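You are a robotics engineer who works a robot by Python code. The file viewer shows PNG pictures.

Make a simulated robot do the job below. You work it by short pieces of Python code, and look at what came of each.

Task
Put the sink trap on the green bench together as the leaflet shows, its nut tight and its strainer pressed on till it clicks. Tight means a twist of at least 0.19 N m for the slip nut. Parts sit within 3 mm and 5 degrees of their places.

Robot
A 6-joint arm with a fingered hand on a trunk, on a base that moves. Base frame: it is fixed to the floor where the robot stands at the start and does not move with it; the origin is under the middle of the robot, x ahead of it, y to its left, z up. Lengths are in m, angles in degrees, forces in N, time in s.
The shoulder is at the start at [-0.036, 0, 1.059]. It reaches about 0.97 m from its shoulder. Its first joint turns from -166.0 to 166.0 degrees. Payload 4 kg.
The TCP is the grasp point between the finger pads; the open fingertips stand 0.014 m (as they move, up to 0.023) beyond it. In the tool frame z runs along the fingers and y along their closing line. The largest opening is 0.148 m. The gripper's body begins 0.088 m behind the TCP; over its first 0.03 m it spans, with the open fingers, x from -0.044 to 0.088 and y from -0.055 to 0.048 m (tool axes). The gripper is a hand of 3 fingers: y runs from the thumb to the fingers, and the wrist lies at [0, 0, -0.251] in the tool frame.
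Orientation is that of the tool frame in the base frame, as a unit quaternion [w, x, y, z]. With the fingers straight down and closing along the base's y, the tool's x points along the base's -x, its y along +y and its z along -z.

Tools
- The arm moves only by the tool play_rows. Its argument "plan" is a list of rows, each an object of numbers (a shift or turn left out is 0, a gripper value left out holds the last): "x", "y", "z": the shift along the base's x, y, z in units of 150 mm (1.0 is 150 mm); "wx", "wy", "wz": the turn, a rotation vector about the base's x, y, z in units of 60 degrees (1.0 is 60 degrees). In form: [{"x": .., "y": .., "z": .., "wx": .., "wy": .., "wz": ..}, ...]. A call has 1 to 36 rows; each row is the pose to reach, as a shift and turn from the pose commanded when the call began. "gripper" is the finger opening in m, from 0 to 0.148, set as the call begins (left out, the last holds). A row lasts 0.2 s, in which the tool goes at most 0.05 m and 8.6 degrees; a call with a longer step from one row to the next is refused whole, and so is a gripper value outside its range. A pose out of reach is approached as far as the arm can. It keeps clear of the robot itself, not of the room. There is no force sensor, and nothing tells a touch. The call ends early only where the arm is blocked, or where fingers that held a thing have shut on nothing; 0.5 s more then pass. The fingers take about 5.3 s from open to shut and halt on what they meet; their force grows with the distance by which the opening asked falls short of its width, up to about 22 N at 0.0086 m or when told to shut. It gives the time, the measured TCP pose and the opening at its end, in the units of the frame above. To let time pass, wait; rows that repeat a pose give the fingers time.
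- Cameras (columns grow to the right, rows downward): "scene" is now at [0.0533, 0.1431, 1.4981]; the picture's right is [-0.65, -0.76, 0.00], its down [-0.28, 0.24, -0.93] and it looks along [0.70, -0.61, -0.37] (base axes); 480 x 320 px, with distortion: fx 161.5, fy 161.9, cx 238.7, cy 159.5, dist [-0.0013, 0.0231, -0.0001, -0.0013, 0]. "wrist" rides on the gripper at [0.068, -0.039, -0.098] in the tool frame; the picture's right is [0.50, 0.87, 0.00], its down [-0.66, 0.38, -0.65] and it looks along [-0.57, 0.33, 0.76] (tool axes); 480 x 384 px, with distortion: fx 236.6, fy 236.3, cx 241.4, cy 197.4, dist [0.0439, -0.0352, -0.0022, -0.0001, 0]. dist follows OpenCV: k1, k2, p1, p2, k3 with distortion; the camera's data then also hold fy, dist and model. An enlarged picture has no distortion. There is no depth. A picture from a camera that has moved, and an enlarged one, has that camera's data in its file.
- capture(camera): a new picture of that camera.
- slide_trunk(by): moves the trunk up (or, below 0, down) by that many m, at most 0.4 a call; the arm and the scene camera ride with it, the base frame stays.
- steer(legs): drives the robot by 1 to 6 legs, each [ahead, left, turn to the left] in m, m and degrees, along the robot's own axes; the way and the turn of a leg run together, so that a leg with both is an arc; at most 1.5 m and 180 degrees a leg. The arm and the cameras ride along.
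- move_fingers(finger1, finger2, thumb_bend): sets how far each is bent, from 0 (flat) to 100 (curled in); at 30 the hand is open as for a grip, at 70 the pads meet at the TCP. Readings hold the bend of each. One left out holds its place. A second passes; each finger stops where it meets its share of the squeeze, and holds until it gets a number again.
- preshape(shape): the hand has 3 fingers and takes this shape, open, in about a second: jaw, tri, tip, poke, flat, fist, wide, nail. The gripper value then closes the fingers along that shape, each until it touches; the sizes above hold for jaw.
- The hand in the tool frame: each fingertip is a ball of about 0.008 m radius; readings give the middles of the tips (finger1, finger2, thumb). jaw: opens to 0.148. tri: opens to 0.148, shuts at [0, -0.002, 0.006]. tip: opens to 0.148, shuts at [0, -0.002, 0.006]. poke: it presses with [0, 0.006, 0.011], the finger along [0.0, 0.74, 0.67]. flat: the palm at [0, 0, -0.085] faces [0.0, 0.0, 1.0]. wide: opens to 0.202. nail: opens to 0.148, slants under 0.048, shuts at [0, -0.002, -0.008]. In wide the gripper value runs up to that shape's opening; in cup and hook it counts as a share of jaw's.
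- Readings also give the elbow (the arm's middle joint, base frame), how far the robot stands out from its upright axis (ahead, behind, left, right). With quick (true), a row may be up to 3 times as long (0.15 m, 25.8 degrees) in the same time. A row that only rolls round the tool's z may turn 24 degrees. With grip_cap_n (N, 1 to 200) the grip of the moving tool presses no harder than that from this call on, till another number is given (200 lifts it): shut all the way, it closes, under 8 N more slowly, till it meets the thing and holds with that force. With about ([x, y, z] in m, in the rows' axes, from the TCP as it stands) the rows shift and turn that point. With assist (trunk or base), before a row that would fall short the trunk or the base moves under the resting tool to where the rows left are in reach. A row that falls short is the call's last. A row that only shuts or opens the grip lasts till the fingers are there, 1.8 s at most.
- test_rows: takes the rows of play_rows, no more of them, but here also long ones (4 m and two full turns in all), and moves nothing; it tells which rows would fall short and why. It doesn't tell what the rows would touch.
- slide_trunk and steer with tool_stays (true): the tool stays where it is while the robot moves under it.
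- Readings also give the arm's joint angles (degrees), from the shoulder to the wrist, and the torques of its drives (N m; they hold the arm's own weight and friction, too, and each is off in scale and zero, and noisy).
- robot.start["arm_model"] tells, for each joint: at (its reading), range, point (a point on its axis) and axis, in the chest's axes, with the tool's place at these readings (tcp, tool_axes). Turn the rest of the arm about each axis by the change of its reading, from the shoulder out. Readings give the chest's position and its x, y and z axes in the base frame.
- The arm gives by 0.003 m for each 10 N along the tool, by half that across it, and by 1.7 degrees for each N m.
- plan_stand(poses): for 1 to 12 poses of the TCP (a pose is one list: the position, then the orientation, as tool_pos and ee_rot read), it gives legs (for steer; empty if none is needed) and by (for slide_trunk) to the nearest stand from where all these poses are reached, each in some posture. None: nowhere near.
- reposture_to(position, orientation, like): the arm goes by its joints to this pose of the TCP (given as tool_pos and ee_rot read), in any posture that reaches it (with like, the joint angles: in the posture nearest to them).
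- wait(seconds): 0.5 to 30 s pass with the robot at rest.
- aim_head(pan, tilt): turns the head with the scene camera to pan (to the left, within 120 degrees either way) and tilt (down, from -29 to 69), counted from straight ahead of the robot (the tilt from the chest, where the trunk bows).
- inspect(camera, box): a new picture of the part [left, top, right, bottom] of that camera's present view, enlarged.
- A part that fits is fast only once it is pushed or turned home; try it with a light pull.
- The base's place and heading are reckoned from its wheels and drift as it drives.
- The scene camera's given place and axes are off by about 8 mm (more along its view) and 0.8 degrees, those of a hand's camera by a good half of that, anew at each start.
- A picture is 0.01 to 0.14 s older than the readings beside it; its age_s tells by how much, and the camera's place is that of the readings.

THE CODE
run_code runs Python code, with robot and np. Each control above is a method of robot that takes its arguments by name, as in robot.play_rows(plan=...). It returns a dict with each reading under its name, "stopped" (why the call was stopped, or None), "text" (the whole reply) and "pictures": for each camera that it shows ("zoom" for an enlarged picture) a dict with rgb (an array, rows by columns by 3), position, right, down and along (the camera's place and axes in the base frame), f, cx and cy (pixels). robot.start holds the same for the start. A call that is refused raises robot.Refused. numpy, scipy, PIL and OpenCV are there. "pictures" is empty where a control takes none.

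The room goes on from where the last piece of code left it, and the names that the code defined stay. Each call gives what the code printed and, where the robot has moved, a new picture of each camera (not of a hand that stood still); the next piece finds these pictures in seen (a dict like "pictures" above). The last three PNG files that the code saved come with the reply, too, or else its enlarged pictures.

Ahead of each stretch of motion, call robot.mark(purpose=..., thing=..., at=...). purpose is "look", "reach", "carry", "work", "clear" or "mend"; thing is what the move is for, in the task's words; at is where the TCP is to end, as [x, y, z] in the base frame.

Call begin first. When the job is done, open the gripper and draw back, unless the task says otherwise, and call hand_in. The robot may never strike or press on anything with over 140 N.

Request:
begin()

```text
The code runs in /workdir/runs/start0.
clock: 0.0
tool_pos: [0.2151, -0.3616, 1.1894]
ee_rot: [0.0, 0.001, 1.0, 0.0]
grip_width: 0.1477
shape: jaw
bend: [30.0, 30.0, 30.0]
fingertips: [[0.0704, 0.0411, 0.0054], [-0.0711, 0.0405, 0.0055], [0.0004, -0.0826, 0.0061]]
joint angles: [63.4, 3.4, 0.0, 85.0, 9.0, 87.1, -153.5]
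joint torques: [0.96, -11.95, 0.93, -7.1, -0.06, 0.0, -0.03]
elbow: [0.0557, -0.0507, 1.4231]
trunk travel left (down, up): [-0.211, 0.106]
robot x, y, heading: [0.0, -0.0034, 0.1]
stands out: [0.298, 0.306, 0.37, 0.452]
chest position: [-0.0662, -0.0, 1.0634]
chest axes: [[0.9846, 0.0, -0.1747], [0.0, 1.0, 0.0], [0.1747, 0.0, 0.9846]]
head pan, tilt: [-40.7, 21.9]
at 0 s; pictures: scene, wrist
```

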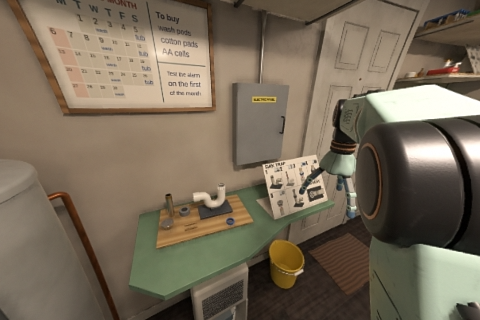

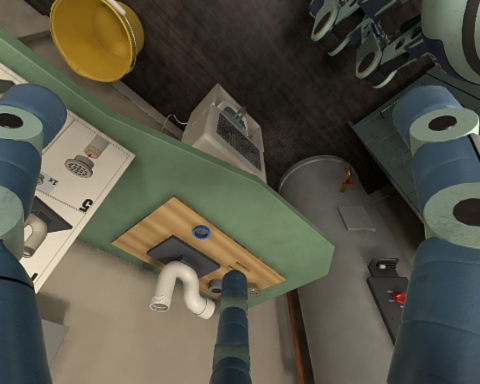

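```python
import json
print({k:(v if k not in('pictures','text') else None) for k,v in robot.start.items()})
from PIL import Image
r=robot.inspect(camera='scene',box=[255,145,345,225]); z=r['pictures']['zoom']; print(z.keys(), z['rgb'].shape)
Image.fromarray(z['rgb']).save('a.png')
r=robot.inspect(camera='scene',box=[150,175,260,255]); z2=r['pictures']['zoom']
Image.fromarray(z2['rgb']).save('b.png')
print(r['text'])
```

```text
{'stopped': None, 'text': None, 'clock': 0.0, 'tool_pos': [0.2151, -0.3616, 1.1894], 'ee_rot': [0.0, 0.001, 1.0, 0.0], 'grip_width': 0.1477, 'shape': 'jaw', 'bend': [30.0, 30.0, 30.0], 'fingertips': [[0.0704, 0.0411, 0.0054], [-0.0711, 0.0405, 0.0055], [0.0004, -0.0826, 0.0061]], 'joint angles': [63.4, 3.4, 0.0, 85.0, 9.0, 87.1, -153.5], 'joint torques': [0.96, -11.95, 0.93, -7.1, -0.06, 0.0, -0.03], 'elbow': [0.0557, -0.0507, 1.4231], 'trunk travel left (down, up)': [-0.211, 0.106], 'robot x, y, heading': [0.0, -0.0034, 0.1], 'stands out': [0.298, 0.306, 0.37, 0.452], 'chest position': [-0.0662, -0.0, 1.0634], 'chest axes': [[0.9846, 0.0, -0.1747], [0.0, 1.0, 0.0], [0.1747, 0.0, 0.9846]], 'head pan, tilt': [-40.7, 21.9], 'pictures': None, 'arm_model': {'at': [63.42, 3.36, 0.0, 85.02, 9.0, 87.11, -153.53], 'range': [[-164.0, 164.0], [-84.0, 118.0], [0.0, 0.0], [2.0, 147.0], [-164.0, 164.0], [-115.0, 115.0], [-172.0, 172.0]], 'point': [[0.03, 0.0, -0.1675], [0.03, 0.0, 0.0], [0.033, -0.0059, 0.1121], [0.0568, -0.0536, 0.3715], [0.1058, -0.1515, 0.4127], [0.2109, -0.3616, 0.4193], [0.2232, -0.3616, 0.3504]], 'axis': [[0.0, 0.0, -1.0], [0.8943, 0.4475, 0.0], [0.0, 0.0, 0.0], [0.8943, 0.4475, 0.0], [0.4473, -0.8939, 0.0283], [0.8813, 0.446, 0.1564], [0.1748, -0.0001, -0.9846]], 'slides': [False, False, False, False, False, False, False], 'tcp': [0.2548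, -0.3616, 0.1725], 'tool_axes': [[-0.9846, -0.0003, -0.1748], [-0.0002, 1.0, -0.0002], [0.1748, -0.0001, -0.9846]]}}
dict_keys(['position', 'right', 'down', 'along', 'f', 'cx', 'cy', 'age_s', 'rgb']) (320, 480, 3)
4.01 times; it has an f, cx and cy of its own
at 0 s; pictures: a.png, b.png
```

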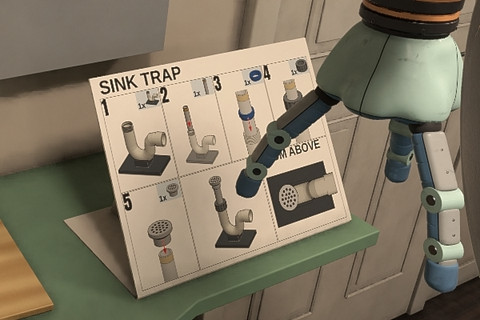

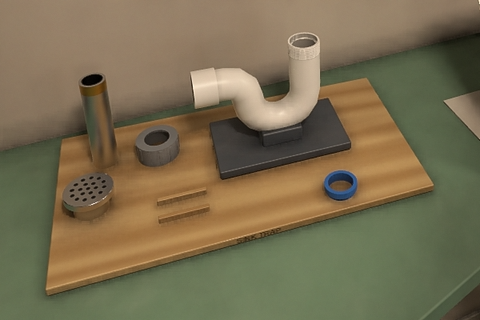

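```python
def zoom(cam,box,name,up=2):
    r=robot.inspect(camera=cam,box=box); z=r['pictures']['zoom']
    im=Image.fromarray(z['rgb']); im=im.resize((im.width*up,im.height*up),Image.LANCZOS); im.save(name)
    return z
za=zoom('scene',[267,158,297,187],'a.png')
zb=zoom('scene',[289,153,319,183],'b.png')
zc=zoom('scene',[272,183,327,218],'c.png')
```

```text
at 0 s; pictures: a.png, b.png, c.png
```

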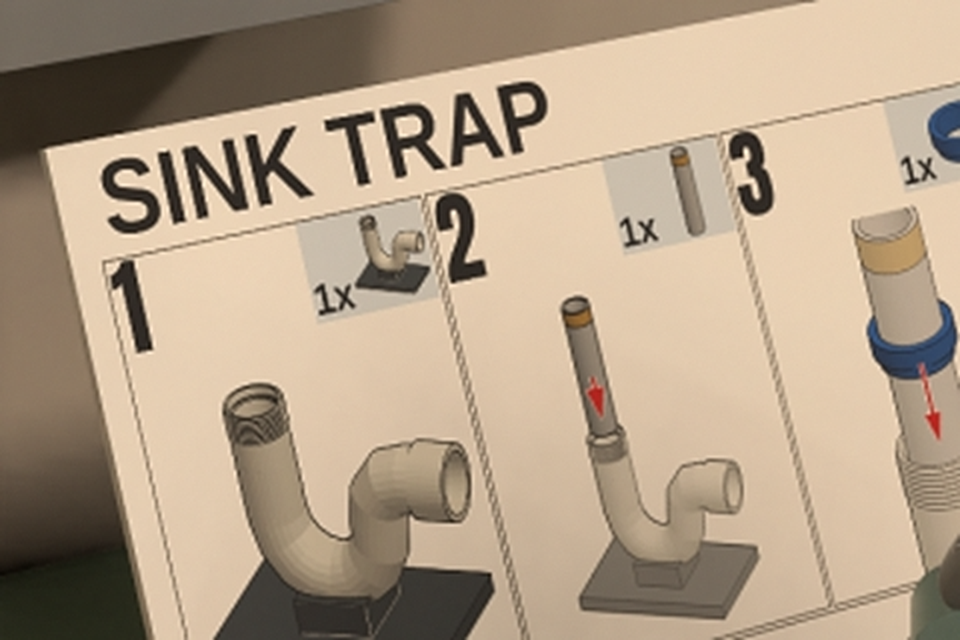

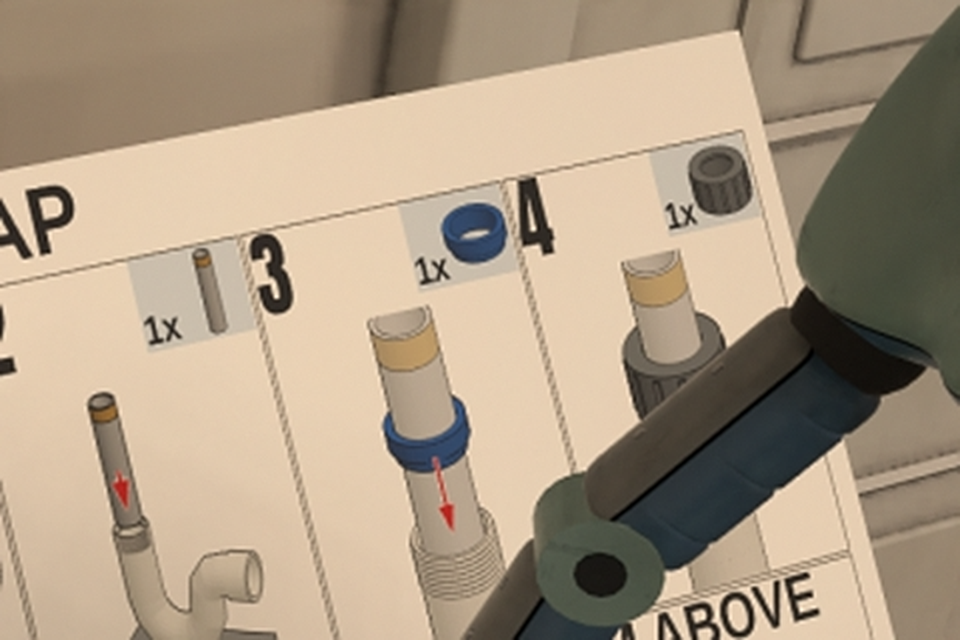

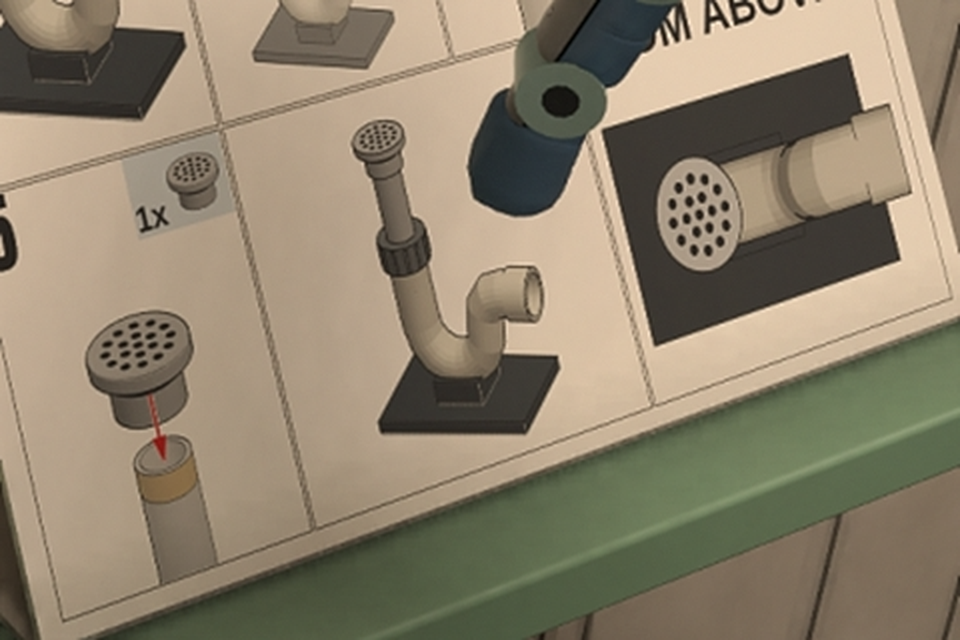

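```python
za=zoom('scene',[221,214,239,228],'a.png')
zb=zoom('scene',[155,190,197,232],'b.png')
zc=zoom('scene',[190,180,240,222],'c.png')
S0=robot.start['pictures']['scene']; W0=robot.start['pictures']['wrist']
for p in (S0,W0,za): print({k:v for k,v in p.items() if k!='rgb'})
```

```text
{'position': array([0.0533, 0.1431, 1.4981]), 'right': array([-0.652 , -0.7582,  0.    ]), 'down': array([-0.2822,  0.2427, -0.9282]), 'along': array([ 0.7037, -0.6052, -0.3722]), 'f': 161.5, 'cx': 238.7, 'cy': 159.5, 'fy': 161.9, 'dist': array([-0.0013,  0.0231, -0.0001, -0.0013,  0.    ]), 'model': 'radial', 'age_s': 0.106}
{'position': array([ 0.1467, -0.4018,  1.2868]), 'right': array([-0.4984,  0.8669, -0.001 ]), 'down': array([0.6561, 0.378 , 0.6532]), 'along': array([ 0.5667,  0.3249, -0.7572]), 'f': 236.6, 'cx': 241.4, 'cy': 197.4, 'fy': 236.3, 'dist': array([ 0.0439, -0.0352, -0.0022, -0.0001,  0.    ]), 'model': 'radial', 'age_s': 0.11}
{'position': array([0.0533, 0.1431, 1.4981]), 'right': array([-0.652 , -0.7582,  0.    ]), 'down': array([-0.2822,  0.2427, -0.9282]), 'along': array([ 0.7037, -0.6052, -0.3722]), 'f': 2606.2, 'cx': 380.1, 'cy': -829.5, 'age_s': 0.106}
at 0 s; pictures: a.png, b.png, c.png
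```

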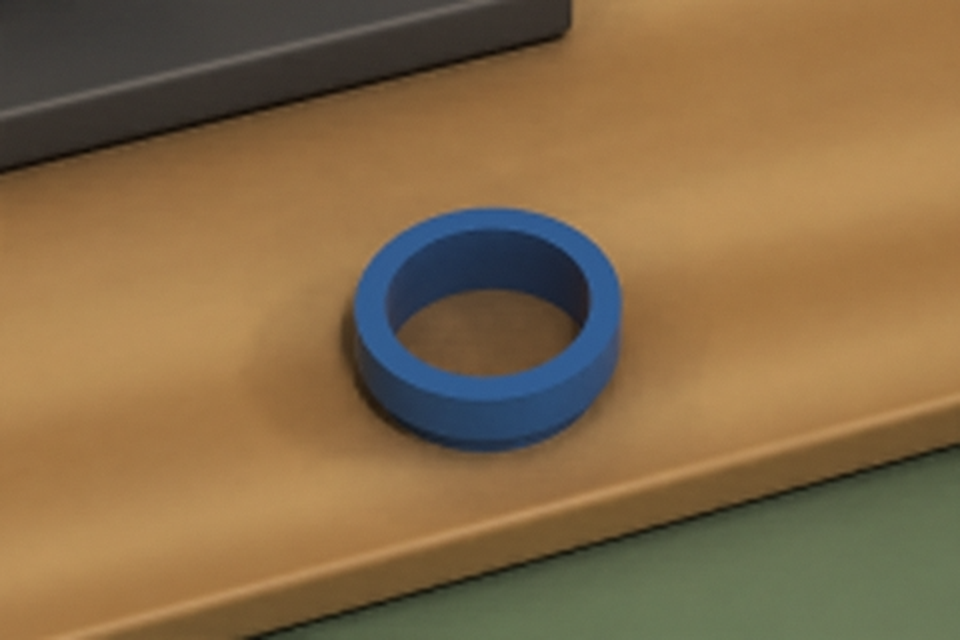

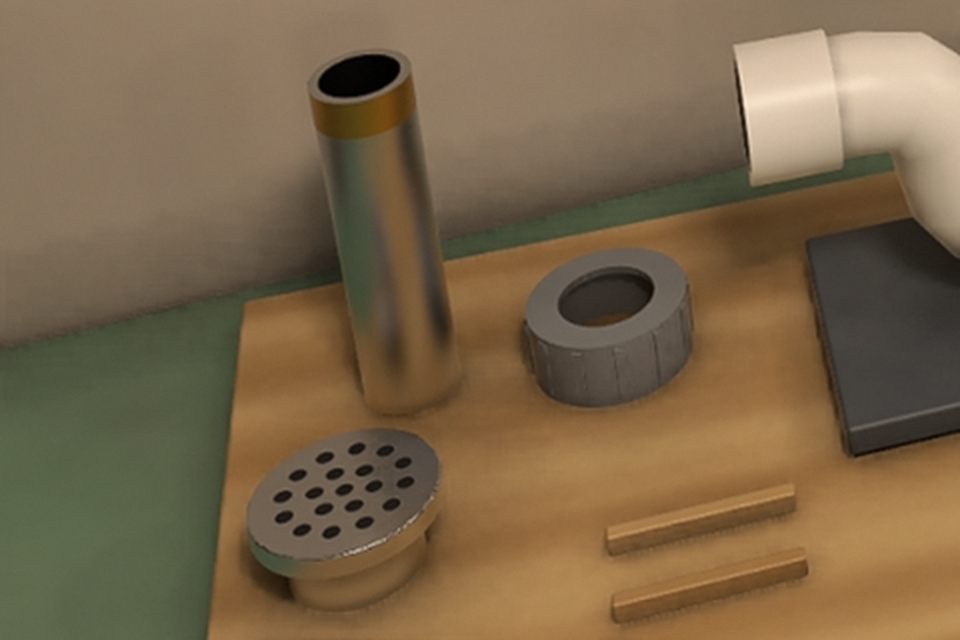

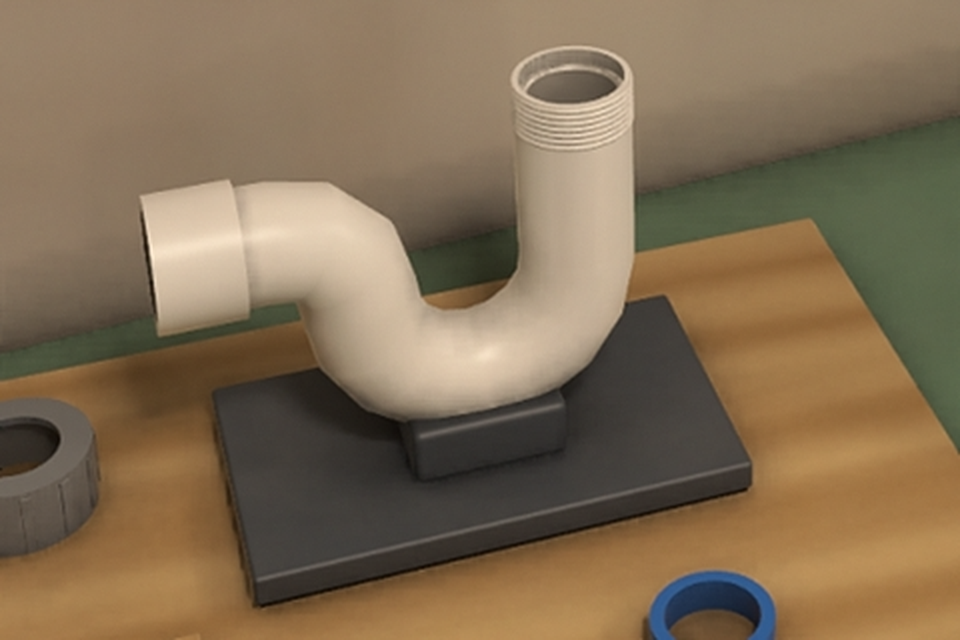

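```python
wa=zoom('wrist',[180,215,222,249],'a.png')
wb=zoom('wrist',[135,230,245,320],'b.png')
wc=zoom('wrist',[100,180,300,330],'c.png')
for p in (wa,wb,wc): print({k:v for k,v in p.items() if k!='rgb'})
```

```text
{'position': array([ 0.1467, -0.4018,  1.2868]), 'right': array([-0.4984,  0.8669, -0.001 ]), 'down': array([0.6561, 0.378 , 0.6532]), 'along': array([ 0.5667,  0.3249, -0.7572]), 'f': 2670.5, 'cx': 694.7, 'cy': -198.9, 'age_s': 0.11}
{'position': array([ 0.1467, -0.4018,  1.2868]), 'right': array([-0.4984,  0.8669, -0.001 ]), 'down': array([0.6561, 0.378 , 0.6532]), 'along': array([ 0.5667,  0.3249, -0.7572]), 'f': 1013.9, 'cx': 458.4, 'cy': -139.3, 'age_s': 0.11}
{'position': array([ 0.1467, -0.4018,  1.2868]), 'right': array([-0.4984,  0.8669, -0.001 ]), 'down': array([0.6561, 0.378 , 0.6532]), 'along': array([ 0.5667,  0.3249, -0.7572]), 'f': 572.7, 'cx': 338.5, 'cy': 53.3, 'age_s': 0.11}
at 0 s; pictures: a.png, b.png, c.png
```

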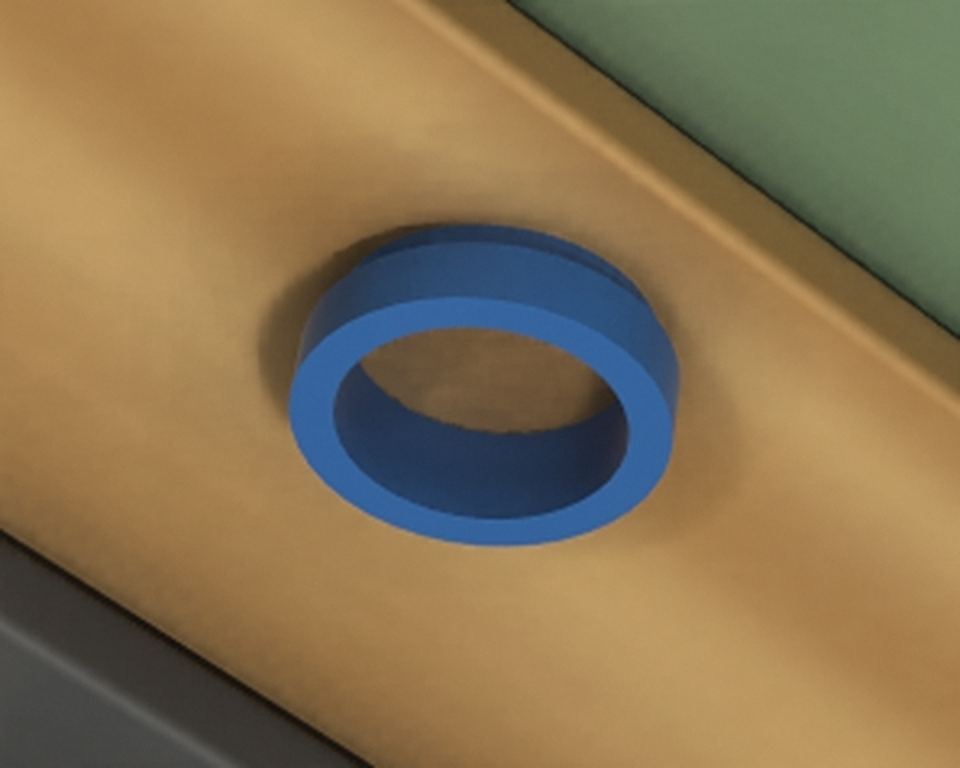

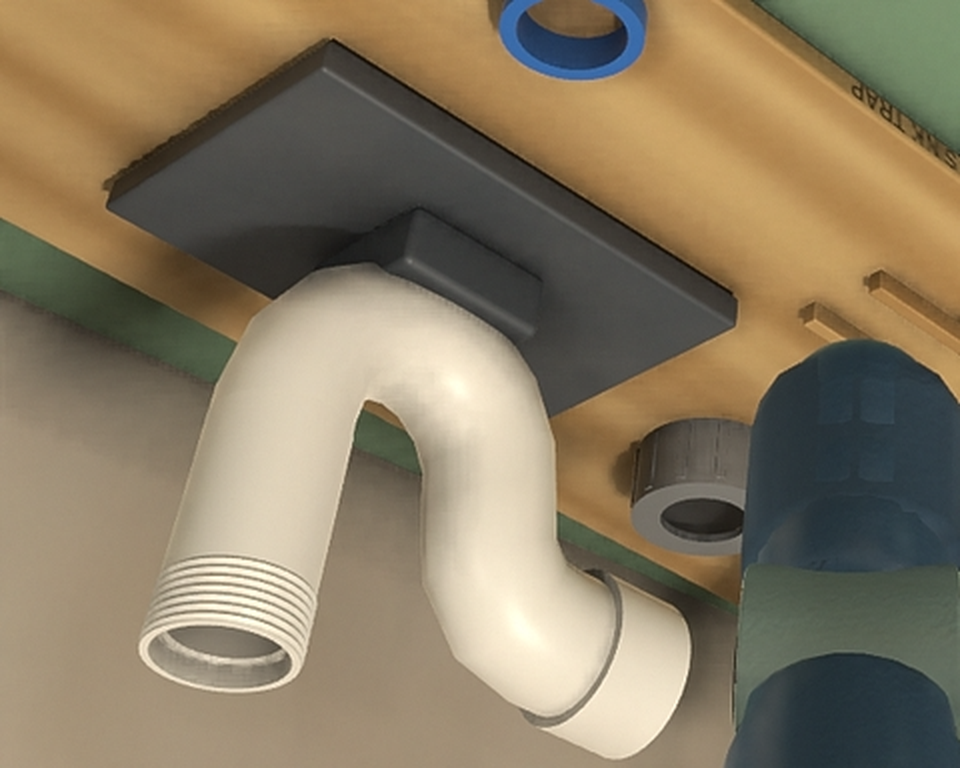

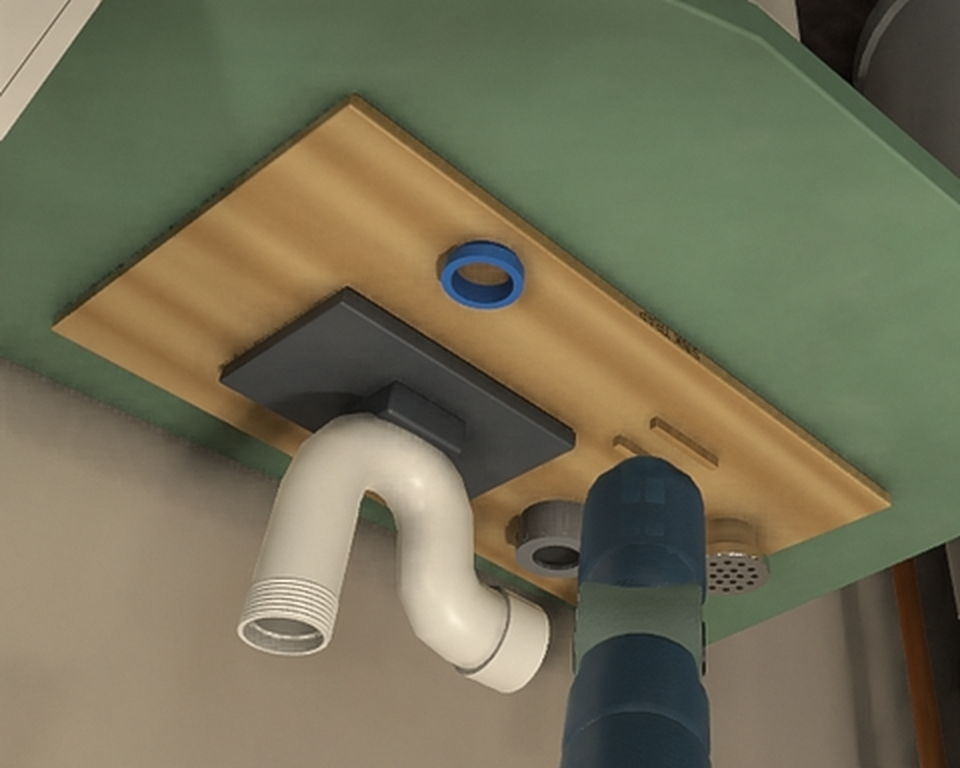

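```python
import cv2
from scipy.spatial.transform import Rotation as Rot
from scipy.optimize import least_squares
np.set_printoptions(precision=4,suppress=True,linewidth=150)
def ray(p,u,v,up=1):
    u=(u+.5)/up-.5; v=(v+.5)/up-.5
    if 'dist' in p:
        K=np.array([[p['f'],0,p['cx']],[0,p['fy'],p['cy']],[0,0,1]])
        x,y=cv2.undistortPoints(np.array([[[u,v]]],float),K,np.array(p['dist']))[0,0]
    else: x=(u-p['cx'])/p['f']; y=(v-p['cy'])/p['f']
    d=np.array(p['along'])+x*np.array(p['right'])+y*np.array(p['down'])
    return np.array(p['position']),d/np.linalg.norm(d)
def proj(p,X,up=1):
    X=np.atleast_2d(X)-p['position']
    c=np.stack([X@p['right'],X@p['down'],X@p['along']],1)
    if 'dist' in p:
        K=np.array([[p['f'],0,p['cx']],[0,p['fy'],p['cy']],[0,0,1]])
        uv=cv2.projectPoints(c,np.zeros(3),np.zeros(3),K,np.array(p['dist']))[0][:,0]
    else: uv=c[:,:2]/c[:,2:]*p['f']+[p['cx'],p['cy']]
    return (uv+.5)*up-.5
def tri(*rays):
    A=np.zeros((3,3));b=np.zeros(3)
    for o,d in rays:
        M=np.eye(3)-np.outer(d,d);A+=M;b+=M@o
    X=np.linalg.solve(A,b)
    return X,[round(float(np.linalg.norm(np.cross(X-o,d))),4) for o,d in rays]
def onz(r,z):
    o,d=r; return o+d*(z-o[2])/d[2]
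print('washer top',tri(ray(za,488,303,2),ray(wa,481,421,2)))
print('trap top',tri(ray(zc,571,75,2),ray(wb,221,657,2)))
print('plate corner R',tri(ray(zc,751,463,2),ray(wb,326,68,2)))
print('plate corner L',tri(ray(zc,254,581,2),ray(wb,735,322,2)))
print('plate corner back R',tri(ray(zc,666,296,2),ray(wb,107,207,2)))
print('nut',tri(ray(zb,607,297,2),ray(wb,703,517,2)))
print('strainer',tri(ray(zb,344,490,2),ray(wc,723,574,2)))
print('board R',tri(ray(z2,433,186),ray(wc,352,106,2)))
print('board L',tri(ray(z2,46,289),ray(wc,889,505,2)))
print('board back R',tri(ray(z2,367,78),ray(wc,54,327,2)))
```

```text
washer top (array([ 0.5927, -0.2601,  0.89  ]), [0.0055, 0.0055])
trap top (array([ 0.7097, -0.2916,  1.0368]), [0.0033, 0.0033])
plate corner R (array([ 0.643 , -0.318 ,  0.8921]), [0.0048, 0.0048])
plate corner L (array([ 0.7103, -0.1491,  0.8881]), [0.0036, 0.0036])
plate corner back R (array([ 0.7452, -0.3559,  0.8924]), [0.0042, 0.0042])
nut (array([ 0.8161, -0.1091,  0.901 ]), [0.0029, 0.0029])
strainer (array([ 0.778 , -0.0019,  0.9026]), [0.0032, 0.0032])
board R (array([ 0.5213, -0.3588,  0.8758]), [0.0069, 0.0069])
board L (array([0.6901, 0.0779, 0.8717]), [0.004, 0.004])
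board back R (array([ 0.7613, -0.4485,  0.8798]), [0.0039, 0.0039])
at 0 s; pictures: none, as the robot has not moved
```

```python
for n,uv in dict(l=(129,285),a=(164,294),b=(249,256),c=(277,232),d=(334,203),backl=(139,214),backr=(262,184)).items():
    print(n,onz(ray(S0,*uv),0.866))
for n,uv in dict(l=(334,246),a=(256,176),b=(104,112),c=(20,40),bl=(327,276),wall1=(78,240),wall2=(155,270)).items():
    print('w',n,onz(ray(W0,*uv),0.866))
print('pipe bottom',onz(ray(zb,411,381,2),0.874))
P=onz(ray(zb,411,381,2),0.874)
print('pipe top',tri(ray(zb,360,75,2),(P,np.array([0,0,1.]))))
Image.fromarray(S0['rgb']).resize((1440,960),Image.LANCZOS).save('a.png')
Image.fromarray(W0['rgb']).resize((1200,960),Image.LANCZOS).save('b.png')
q=[0,0,1,0]
poses=[[0.84,-0.04,0.98]+q,[0.84,-0.04,1.1]+q,[0.71,-0.29,1.19]+q,[0.71,-0.29,1.04]+q,[0.593,-0.26,0.89]+q,[0.778,0,0.9]+q,[0.816,-0.109,0.895]+q]
print(robot.plan_stand(poses=poses))
```

```text
l [0.5953 0.1905 0.866 ]
a [0.4834 0.1078 0.866 ]
b [ 0.3912 -0.2053  0.866 ]
c [ 0.3924 -0.3998  0.866 ]
d [ 0.3013 -0.8614  0.866 ]
backl [0.9873 0.0881 0.866 ]
backr [ 0.7521 -0.6927  0.866 ]
w l [0.4889 0.0971 0.866 ]
w a [ 0.3924 -0.2244  0.866 ]
w b [ 0.4101 -0.5319  0.866 ]
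w c [ 0.3582 -0.6625  0.866 ]
w bl [0.6167 0.19   0.866 ]
w wall1 [ 0.8206 -0.5325  0.866 ]
w wall2 [ 0.8626 -0.3066  0.866 ]
pipe bottom [ 0.8478 -0.0449  0.874 ]
pipe top (array([ 0.8475, -0.0461,  1.0057]), [0.0012, 0.0012])
{'stopped': None, 'text': 'legs: [[0.3, 0.075, 0.0]]\nby: 0.1', 'legs': [[0.3, 0.075, 0.0]], 'by': 0.1, 'pictures': {}}
at 0 s; pictures: scene, wrist, a.png, b.png
```

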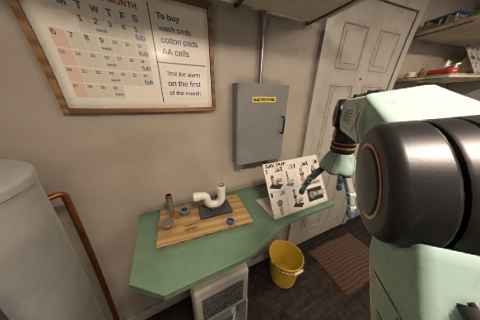

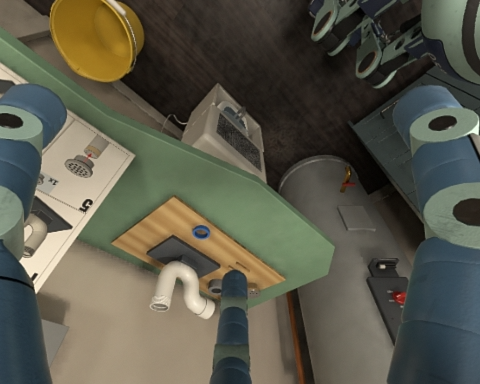

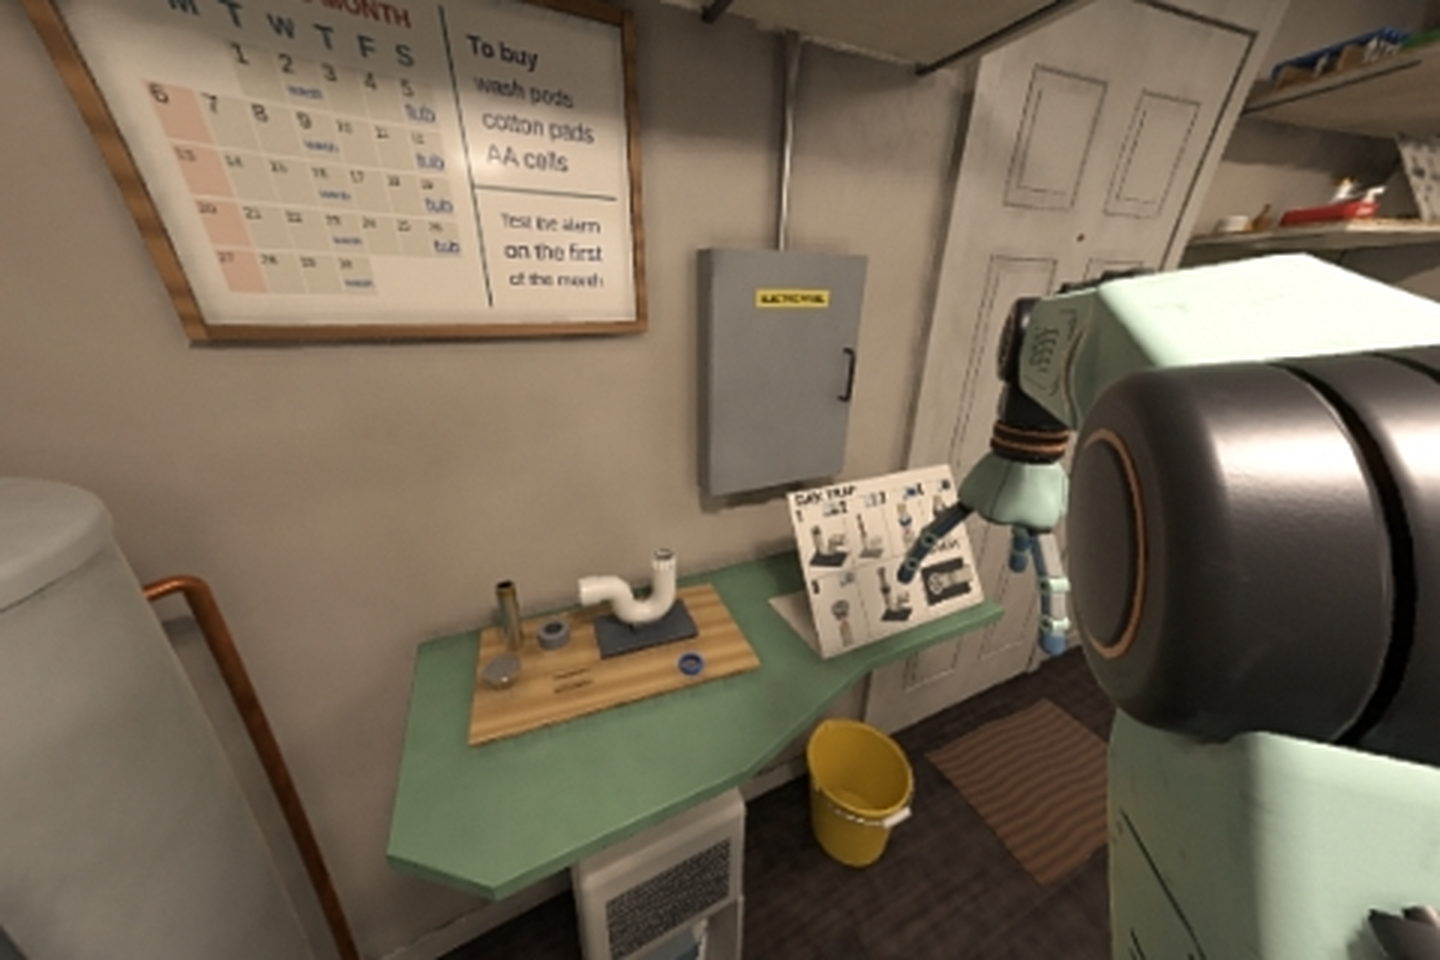

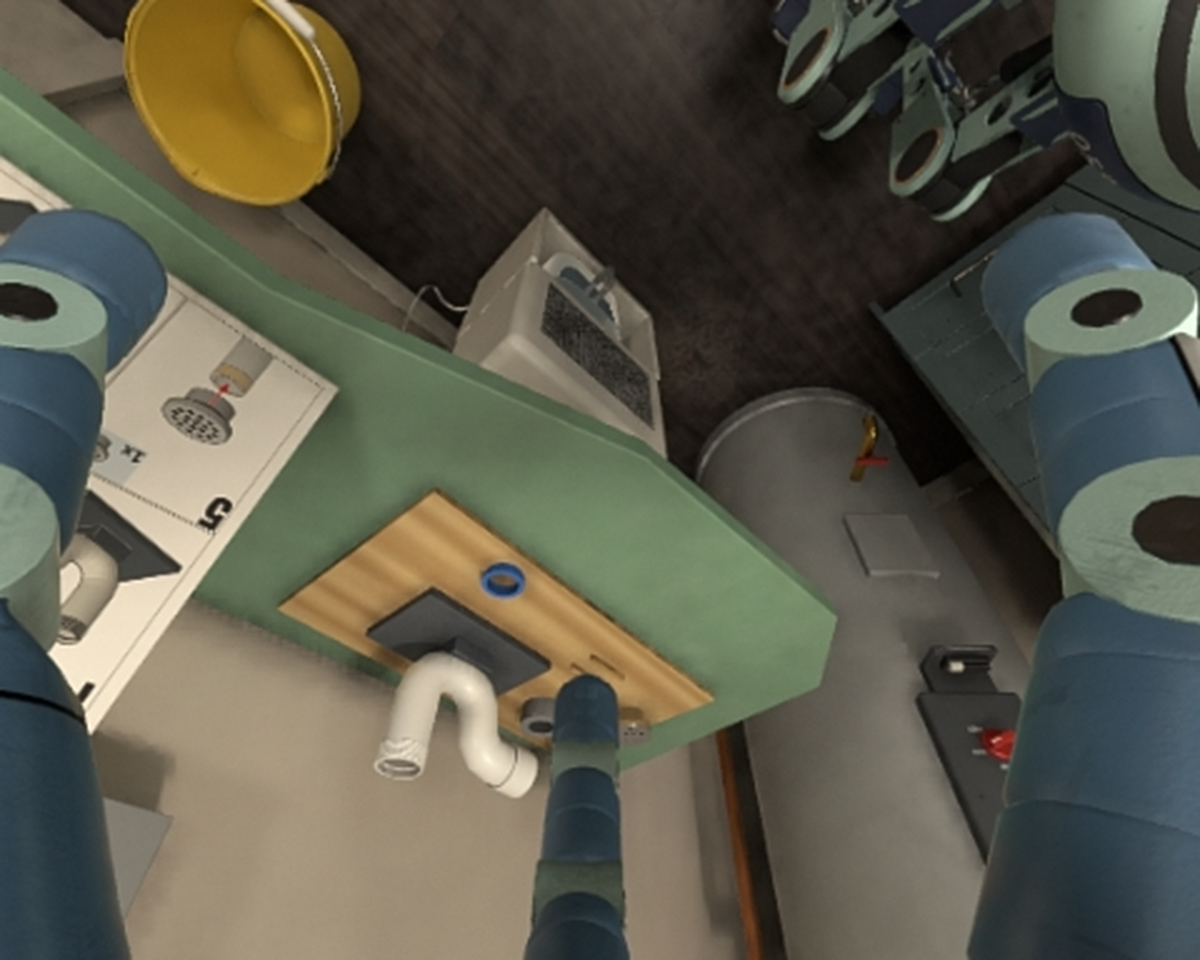

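```python
robot.mark(purpose='look',thing='green bench',at=robot.start['tool_pos'])
r=robot.aim_head(pan=-32,tilt=52); print(r['text'])
S1=robot.capture(camera='scene')['pictures']['scene']
print({k:v for k,v in S1.items() if k!='rgb'})
Image.fromarray(S1['rgb']).resize((1440,960),Image.LANCZOS).save('a.png')
```

```text
clock: 1.4
tool_pos: [0.2151, -0.3616, 1.1894]
ee_rot: [0.0, 0.001, 1.0, 0.0]
grip_width: 0.1477
shape: jaw
bend: [30.0, 30.0, 30.0]
fingertips: [[0.0704, 0.0411, 0.0054], [-0.0711, 0.0405, 0.0055], [0.0004, -0.0826, 0.0061]]
joint angles: [63.4, 3.4, 0.0, 85.0, 9.0, 87.1, -153.5]
joint torques: [0.69, -11.72, 0.73, -6.95, -0.05, 0.08, -0.03]
elbow: [0.0557, -0.0507, 1.4231]
trunk travel left (down, up): [-0.211, 0.106]
robot x, y, heading: [0.0, -0.0034, 0.1]
stands out: [0.298, 0.306, 0.357, 0.452]
chest position: [-0.0662, -0.0, 1.0634]
chest axes: [[0.9846, 0.0, -0.1748], [0.0, 1.0, 0.0], [0.1748, 0.0, 0.9846]]
head pan, tilt: [-32.0, 51.9]
{'position': array([0.0448, 0.1667, 1.4486]), 'right': array([-0.5299, -0.8481,  0.    ]), 'down': array([-0.6676,  0.4171, -0.6167]), 'along': array([ 0.523 , -0.3268, -0.7872]), 'f': 161.5, 'cx': 238.7, 'cy': 159.5, 'fy': 161.9, 'dist': array([-0.0013,  0.0231, -0.0001, -0.0013,  0.    ]), 'model': 'radial', 'age_s': 0.09}
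at 1 s; pictures: scene, wrist, a.png
```

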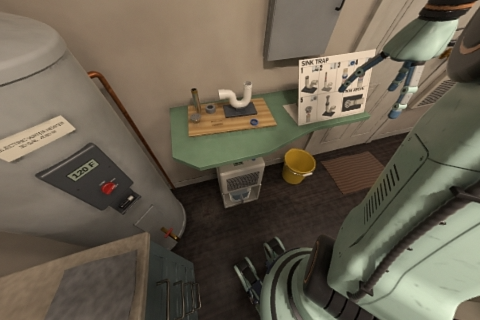

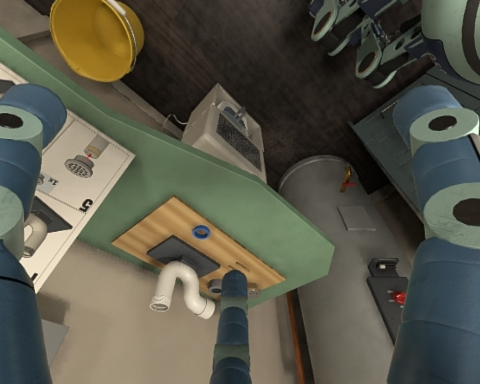

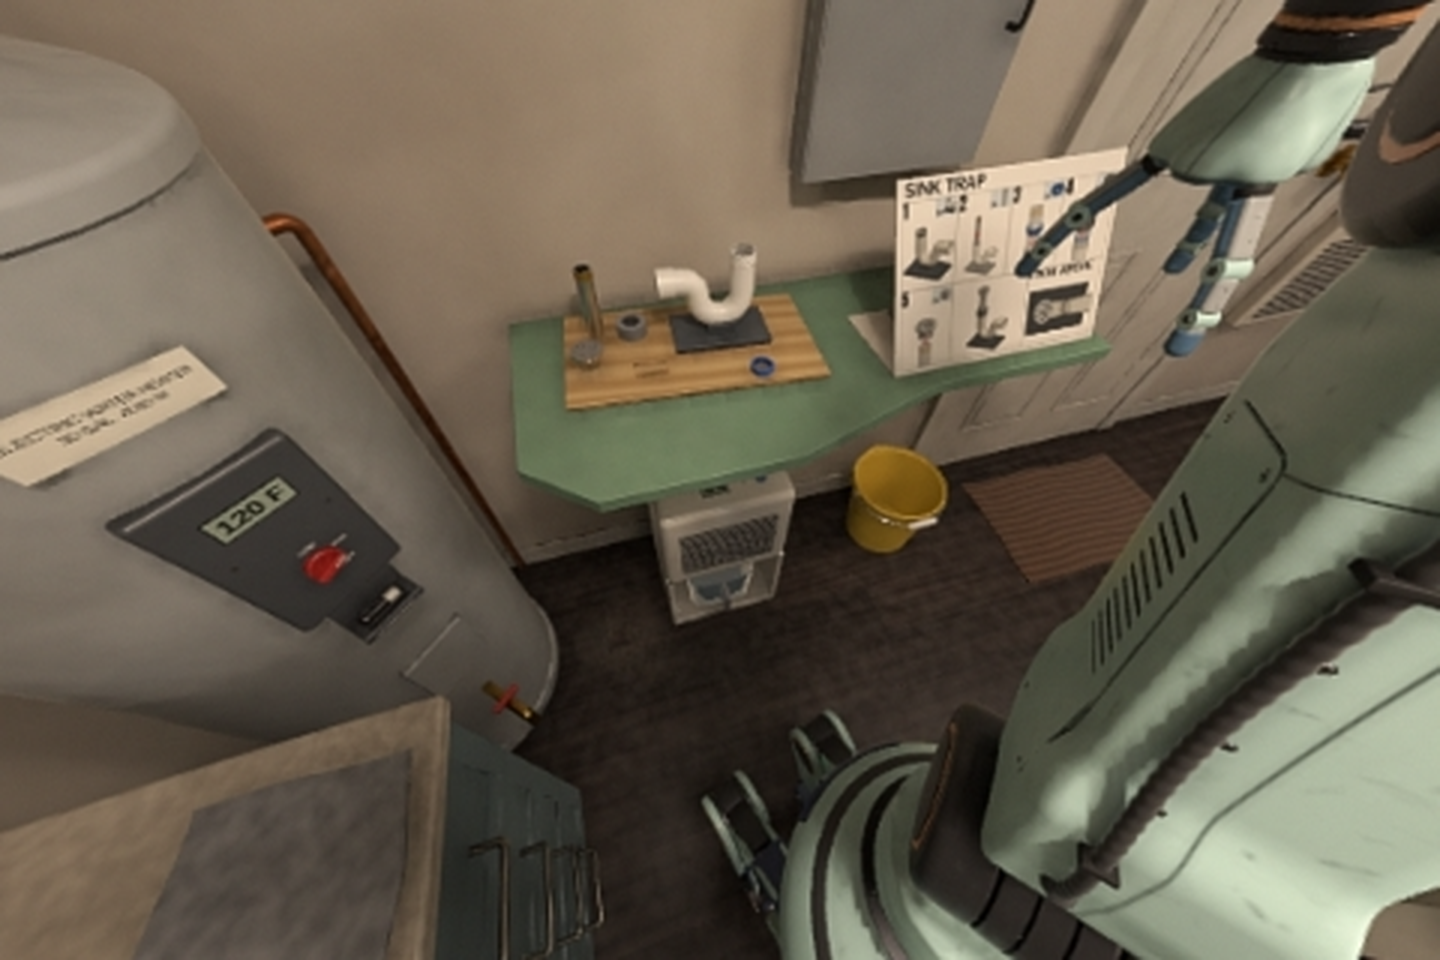

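```python
print('knee R',tri(ray(S1,815,720,3),ray(W0,812,118,2.5)))
print('knee L',tri(ray(S1,722,785,3),ray(W0,925,205,2.5)))
print('dehum floor R',tri(ray(S1,775,598,3),ray(W0,545,208,2.5)), onz(ray(S1,676,624,3),0))
print('dehum top R',tri(ray(S1,792,490,3),ray(W0,520,345,2.5)))
print('cab floor',tri(ray(S1,580,790,3),ray(W0,872,305,2.5)))
c=tri(ray(S1,580,790,3),ray(W0,872,305,2.5))[0]
print('cab top',tri(ray(S1,445,697,3),(c,np.array([0,0,1.]))))
print('cab top edge',onz(ray(S1,445,697,3),0.9),onz(ray(S1,436,955,3),0.9))
print('tap',tri(ray(S1,530,715,3),ray(W0,870,420,2.5)))
for z in (0.8,0.85,0.9,0.95,1.0):
    print(z,'body outline',[onz(ray(S1,*uv,3),z)[:2] for uv in [(920,742),(860,755),(810,805),(780,900)]], [onz(ray(W0,*uv,2.5),z)[:2] for uv in [(1055,20),(1060,120),(1120,185),(1195,208)]])
for n,uv in dict(l=(518,470),a=(602,502),b=(820,450),c=(930,393),d=(1110,345),backl=(510,325),backr=(890,266)).items():
    print(n,onz(ray(S1,*uv,3),0.866))
print('leaflet tl',tri(ray(S1,896,179,3),ray(W0,88,733,2.5)),'bl',tri(ray(S1,896,377,3),ray(W0,338,389,2.5)))
print('panel bl',tri(ray(S1,803,183,3),ray(W0,171,817,2.5)))
z4=zoom('scene',[340,48,385,92],'a.png')
```

```text
knee R (array([ 0.1303, -0.1105,  0.4093]), [0.0042, 0.0042])
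knee L (array([0.1336, 0.1004, 0.3983]), [0.0005, 0.0005])
dehum floor R (array([ 0.5025, -0.3331,  0.0131]), [0.0034, 0.0034]) [ 0.596  -0.0287  0.    ]
dehum top R (array([ 0.5078, -0.3199,  0.5812]), [0.0007, 0.0007])
cab floor (array([0.3344, 0.3786, 0.0232]), [0.0092, 0.0092])
cab top (array([0.3406, 0.3687, 0.8333]), [0.0117, 0.0117])
cab top edge [0.3142 0.3379 0.9   ] [0.1197 0.384  0.9   ]
tap (array([0.4616, 0.3764, 0.3078]), [0.0075, 0.0075])
0.8 body outline [array([ 0.0111, -0.0979]), array([ 0.0385, -0.0278]), array([0.0317, 0.0526]), array([-0.0129,  0.1275])] [array([ 0.0196, -0.1423]), array([ 0.0539, -0.0889]), array([ 0.057 , -0.0115]), array([0.0355, 0.0553])]
0.85 body outline [array([ 0.0137, -0.0775]), array([ 0.039 , -0.0128]), array([0.0328, 0.0614]), array([-0.0084,  0.1305])] [array([ 0.0327, -0.1689]), array([ 0.0635, -0.121 ]), array([ 0.0662, -0.0516]), array([0.0469, 0.0084])]
0.9 body outline [array([ 0.0163, -0.0571]), array([0.0395, 0.0022]), array([0.0338, 0.0702]), array([-0.004 ,  0.1336])] [array([ 0.0457, -0.1956]), array([ 0.073 , -0.1532]), array([ 0.0754, -0.0916]), array([ 0.0583, -0.0386])]
0.95 body outline [array([ 0.0189, -0.0367]), array([0.04  , 0.0172]), array([0.0348, 0.079 ]), array([0.0004, 0.1366])] [array([ 0.0588, -0.2222]), array([ 0.0825, -0.1853]), array([ 0.0846, -0.1317]), array([ 0.0698, -0.0855])]
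1.0 body outline [array([ 0.0215, -0.0163]), array([0.0405, 0.0322]), array([0.0358, 0.0878]), array([0.0049, 0.1396])] [array([ 0.0718, -0.2489]), array([ 0.092 , -0.2174]), array([ 0.0938, -0.1718]), array([ 0.0812, -0.1325])]
l [0.611  0.1764 0.866 ]
a [0.4861 0.0909 0.866 ]
b [ 0.3952 -0.247   0.866 ]
c [ 0.3965 -0.4991  0.866 ]
d [ 0.3086 -0.8925  0.866 ]
backl [0.9907 0.0703 0.866 ]
backr [ 0.7521 -0.75    0.866 ]
leaflet tl (array([ 0.5905, -0.4989,  1.13  ]), [0.0159, 0.0159]) bl (array([ 0.4509, -0.4602,  0.8859]), [0.0043, 0.0043])
panel bl (array([ 0.7474, -0.4482,  1.1004]), [0.0017, 0.0017])
at 1 s; pictures: a.png
```

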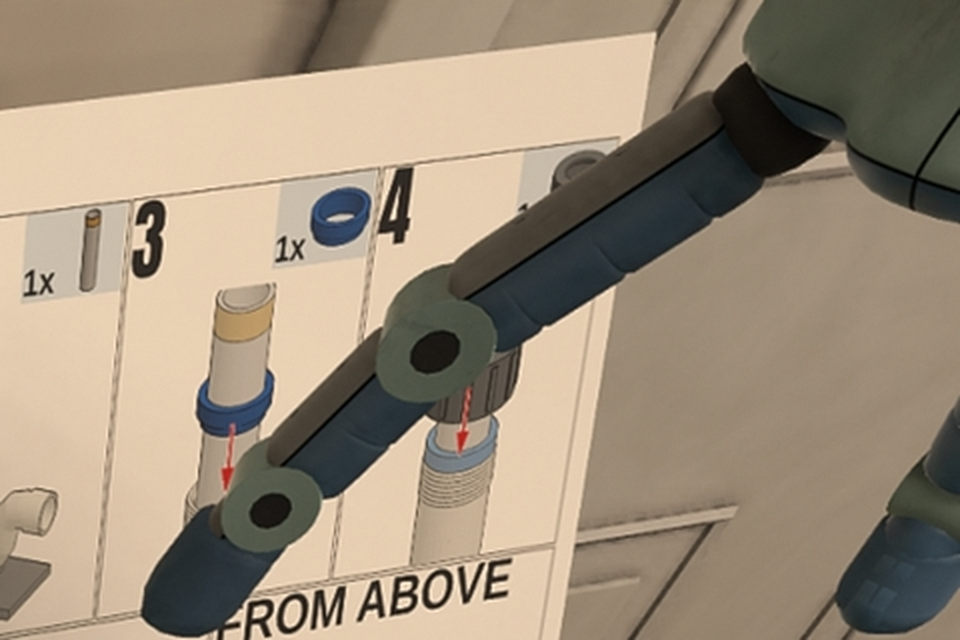

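```python
robot.mark(purpose='reach',thing='pipe of the sink trap',at=[0.495,-0.3616,1.1894])
r=robot.steer(legs=[[0.28,0,0]]); print(r['text']); last=r
print(r.keys())
```

```text
clock: 3.7
tool_pos: [0.5007, -0.3587, 1.1886]
ee_rot: [0.0, -0.003, 1.0, 0.0]
grip_width: 0.1477
shape: jaw
bend: [30.0, 30.0, 30.0]
fingertips: [[0.0704, 0.0411, 0.0054], [-0.0711, 0.0405, 0.0055], [0.0004, -0.0826, 0.0061]]
joint angles: [63.4, 3.4, 0.0, 85.0, 9.0, 87.1, -153.5]
joint torques: [0.69, -11.85, 0.6, -6.83, -0.14, 0.03, 0.02]
elbow: [0.3405, -0.0511, 1.4208]
trunk travel left (down, up): [-0.211, 0.106]
robot x, y, heading: [0.2865, -0.0011, 0.4]
stands out: [0.298, 0.306, 0.357, 0.452]
chest position: [0.2192, 0.0011, 1.064]
chest axes: [[0.9845, 0.0055, -0.175], [-0.0056, 1.0, 0.0], [0.175, 0.001, 0.9846]]
head pan, tilt: [-32.0, 51.9]
dict_keys(['stopped', 'text', 'clock', 'tool_pos', 'ee_rot', 'grip_width', 'shape', 'bend', 'fingertips', 'joint angles', 'joint torques', 'elbow', 'trunk travel left (down, up)', 'robot x, y, heading', 'stands out', 'chest position', 'chest axes', 'head pan, tilt', 'pictures'])
at 4 s; pictures: scene, wrist
```

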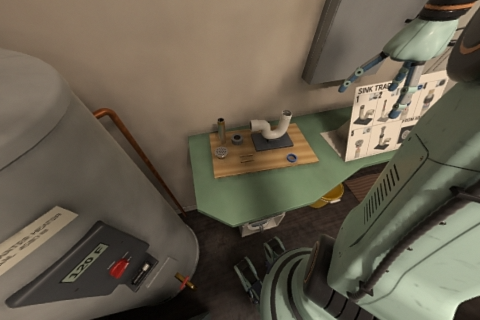

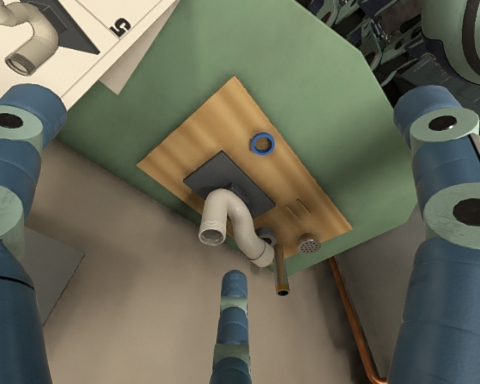

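```python
def q2R(q): return Rot.from_quat([q[1],q[2],q[3],q[0]]).as_matrix()
def camR(p): return np.stack([p['right'],p['down'],p['along']],1)
def zat(cam,X,rad,full=None,minhalf=9):
    """enlarged picture around the 3D point X, rad metres to each side (vertically)"""
    if full is None: full=robot.capture(camera=cam)['pictures'][cam]
    u,v=proj(full,X)[0]; d=(np.array(X)-full['position'])@full['along']
    H,W=full['rgb'].shape[:2]
    h=max(minhalf,rad/d*full['f']); w=h*W/H
    h=min(h,H/2);w=min(w,W/2)
    u=np.clip(u,w,W-w); v=np.clip(v,h,H-h)
    return robot.inspect(camera=cam,box=[int(round(u-w)),int(round(v-h)),int(round(u+w)),int(round(v+h))])['pictures']['zoom']
def sheet(ims,name,cols=2,up=1):
    ims=[i['rgb'] if isinstance(i,dict) else i for i in ims]
    ims=[cv2.resize(i,None,fx=up,fy=up,interpolation=cv2.INTER_CUBIC) if up!=1 else i for i in ims]
    H=max(i.shape[0] for i in ims);W=max(i.shape[1] for i in ims)
    rows=(len(ims)+cols-1)//cols
    out=np.zeros((rows*H,cols*W,3),np.uint8)
    for k,i in enumerate(ims): out[k//cols*H:k//cols*H+i.shape[0],k%cols*W:k%cols*W+i.shape[1]]=i
    Image.fromarray(out).save(name)
G=dict(trap=[0.7097,-0.2916,1.0368],washer=[0.5927,-0.2601,0.89],pipe=[0.8478,-0.045,1.005],nut=[0.816,-0.109,0.901],strainer=[0.778,-0.002,0.9026])
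V={}
def survey(tag,cam,names=None,rad=0.045):
    full=robot.capture(camera=cam)['pictures'][cam]
    V[tag]={'full':full,'state':last,'cam':cam}
    for n in names or G:
        V[tag][n]=zat(cam,G[n],rad,full)
    V[tag]['all']=zat(cam,[0.73,-0.18,0.9],0.22,full)
    return [V[tag][n] for n in list(names or G)+['all']]
sheet(survey('s1','scene'),'a.png',3)
sheet(survey('w1','wrist'),'b.png',3)
W1=V['w1']['full']
for p,s in ((W0,robot.start),(W1,last)):
    R=q2R(s['ee_rot']); print(R.T@(p['position']-s['tool_pos'])); print(R.T@camR(p))
z4=zoom('scene',[345,65,455,165],'c.png')
```

```text
[ 0.0683 -0.0403 -0.0974]
[[ 0.5001 -0.6553 -0.566 ]
 [ 0.8659  0.3793  0.326 ]
 [ 0.001  -0.6532  0.7572]]
[ 0.067  -0.0411 -0.0981]
[[ 0.5006 -0.6561 -0.5648]
 [ 0.8657  0.3779  0.3283]
 [-0.002  -0.6533  0.7571]]
at 4 s; pictures: a.png, b.png, c.png
```

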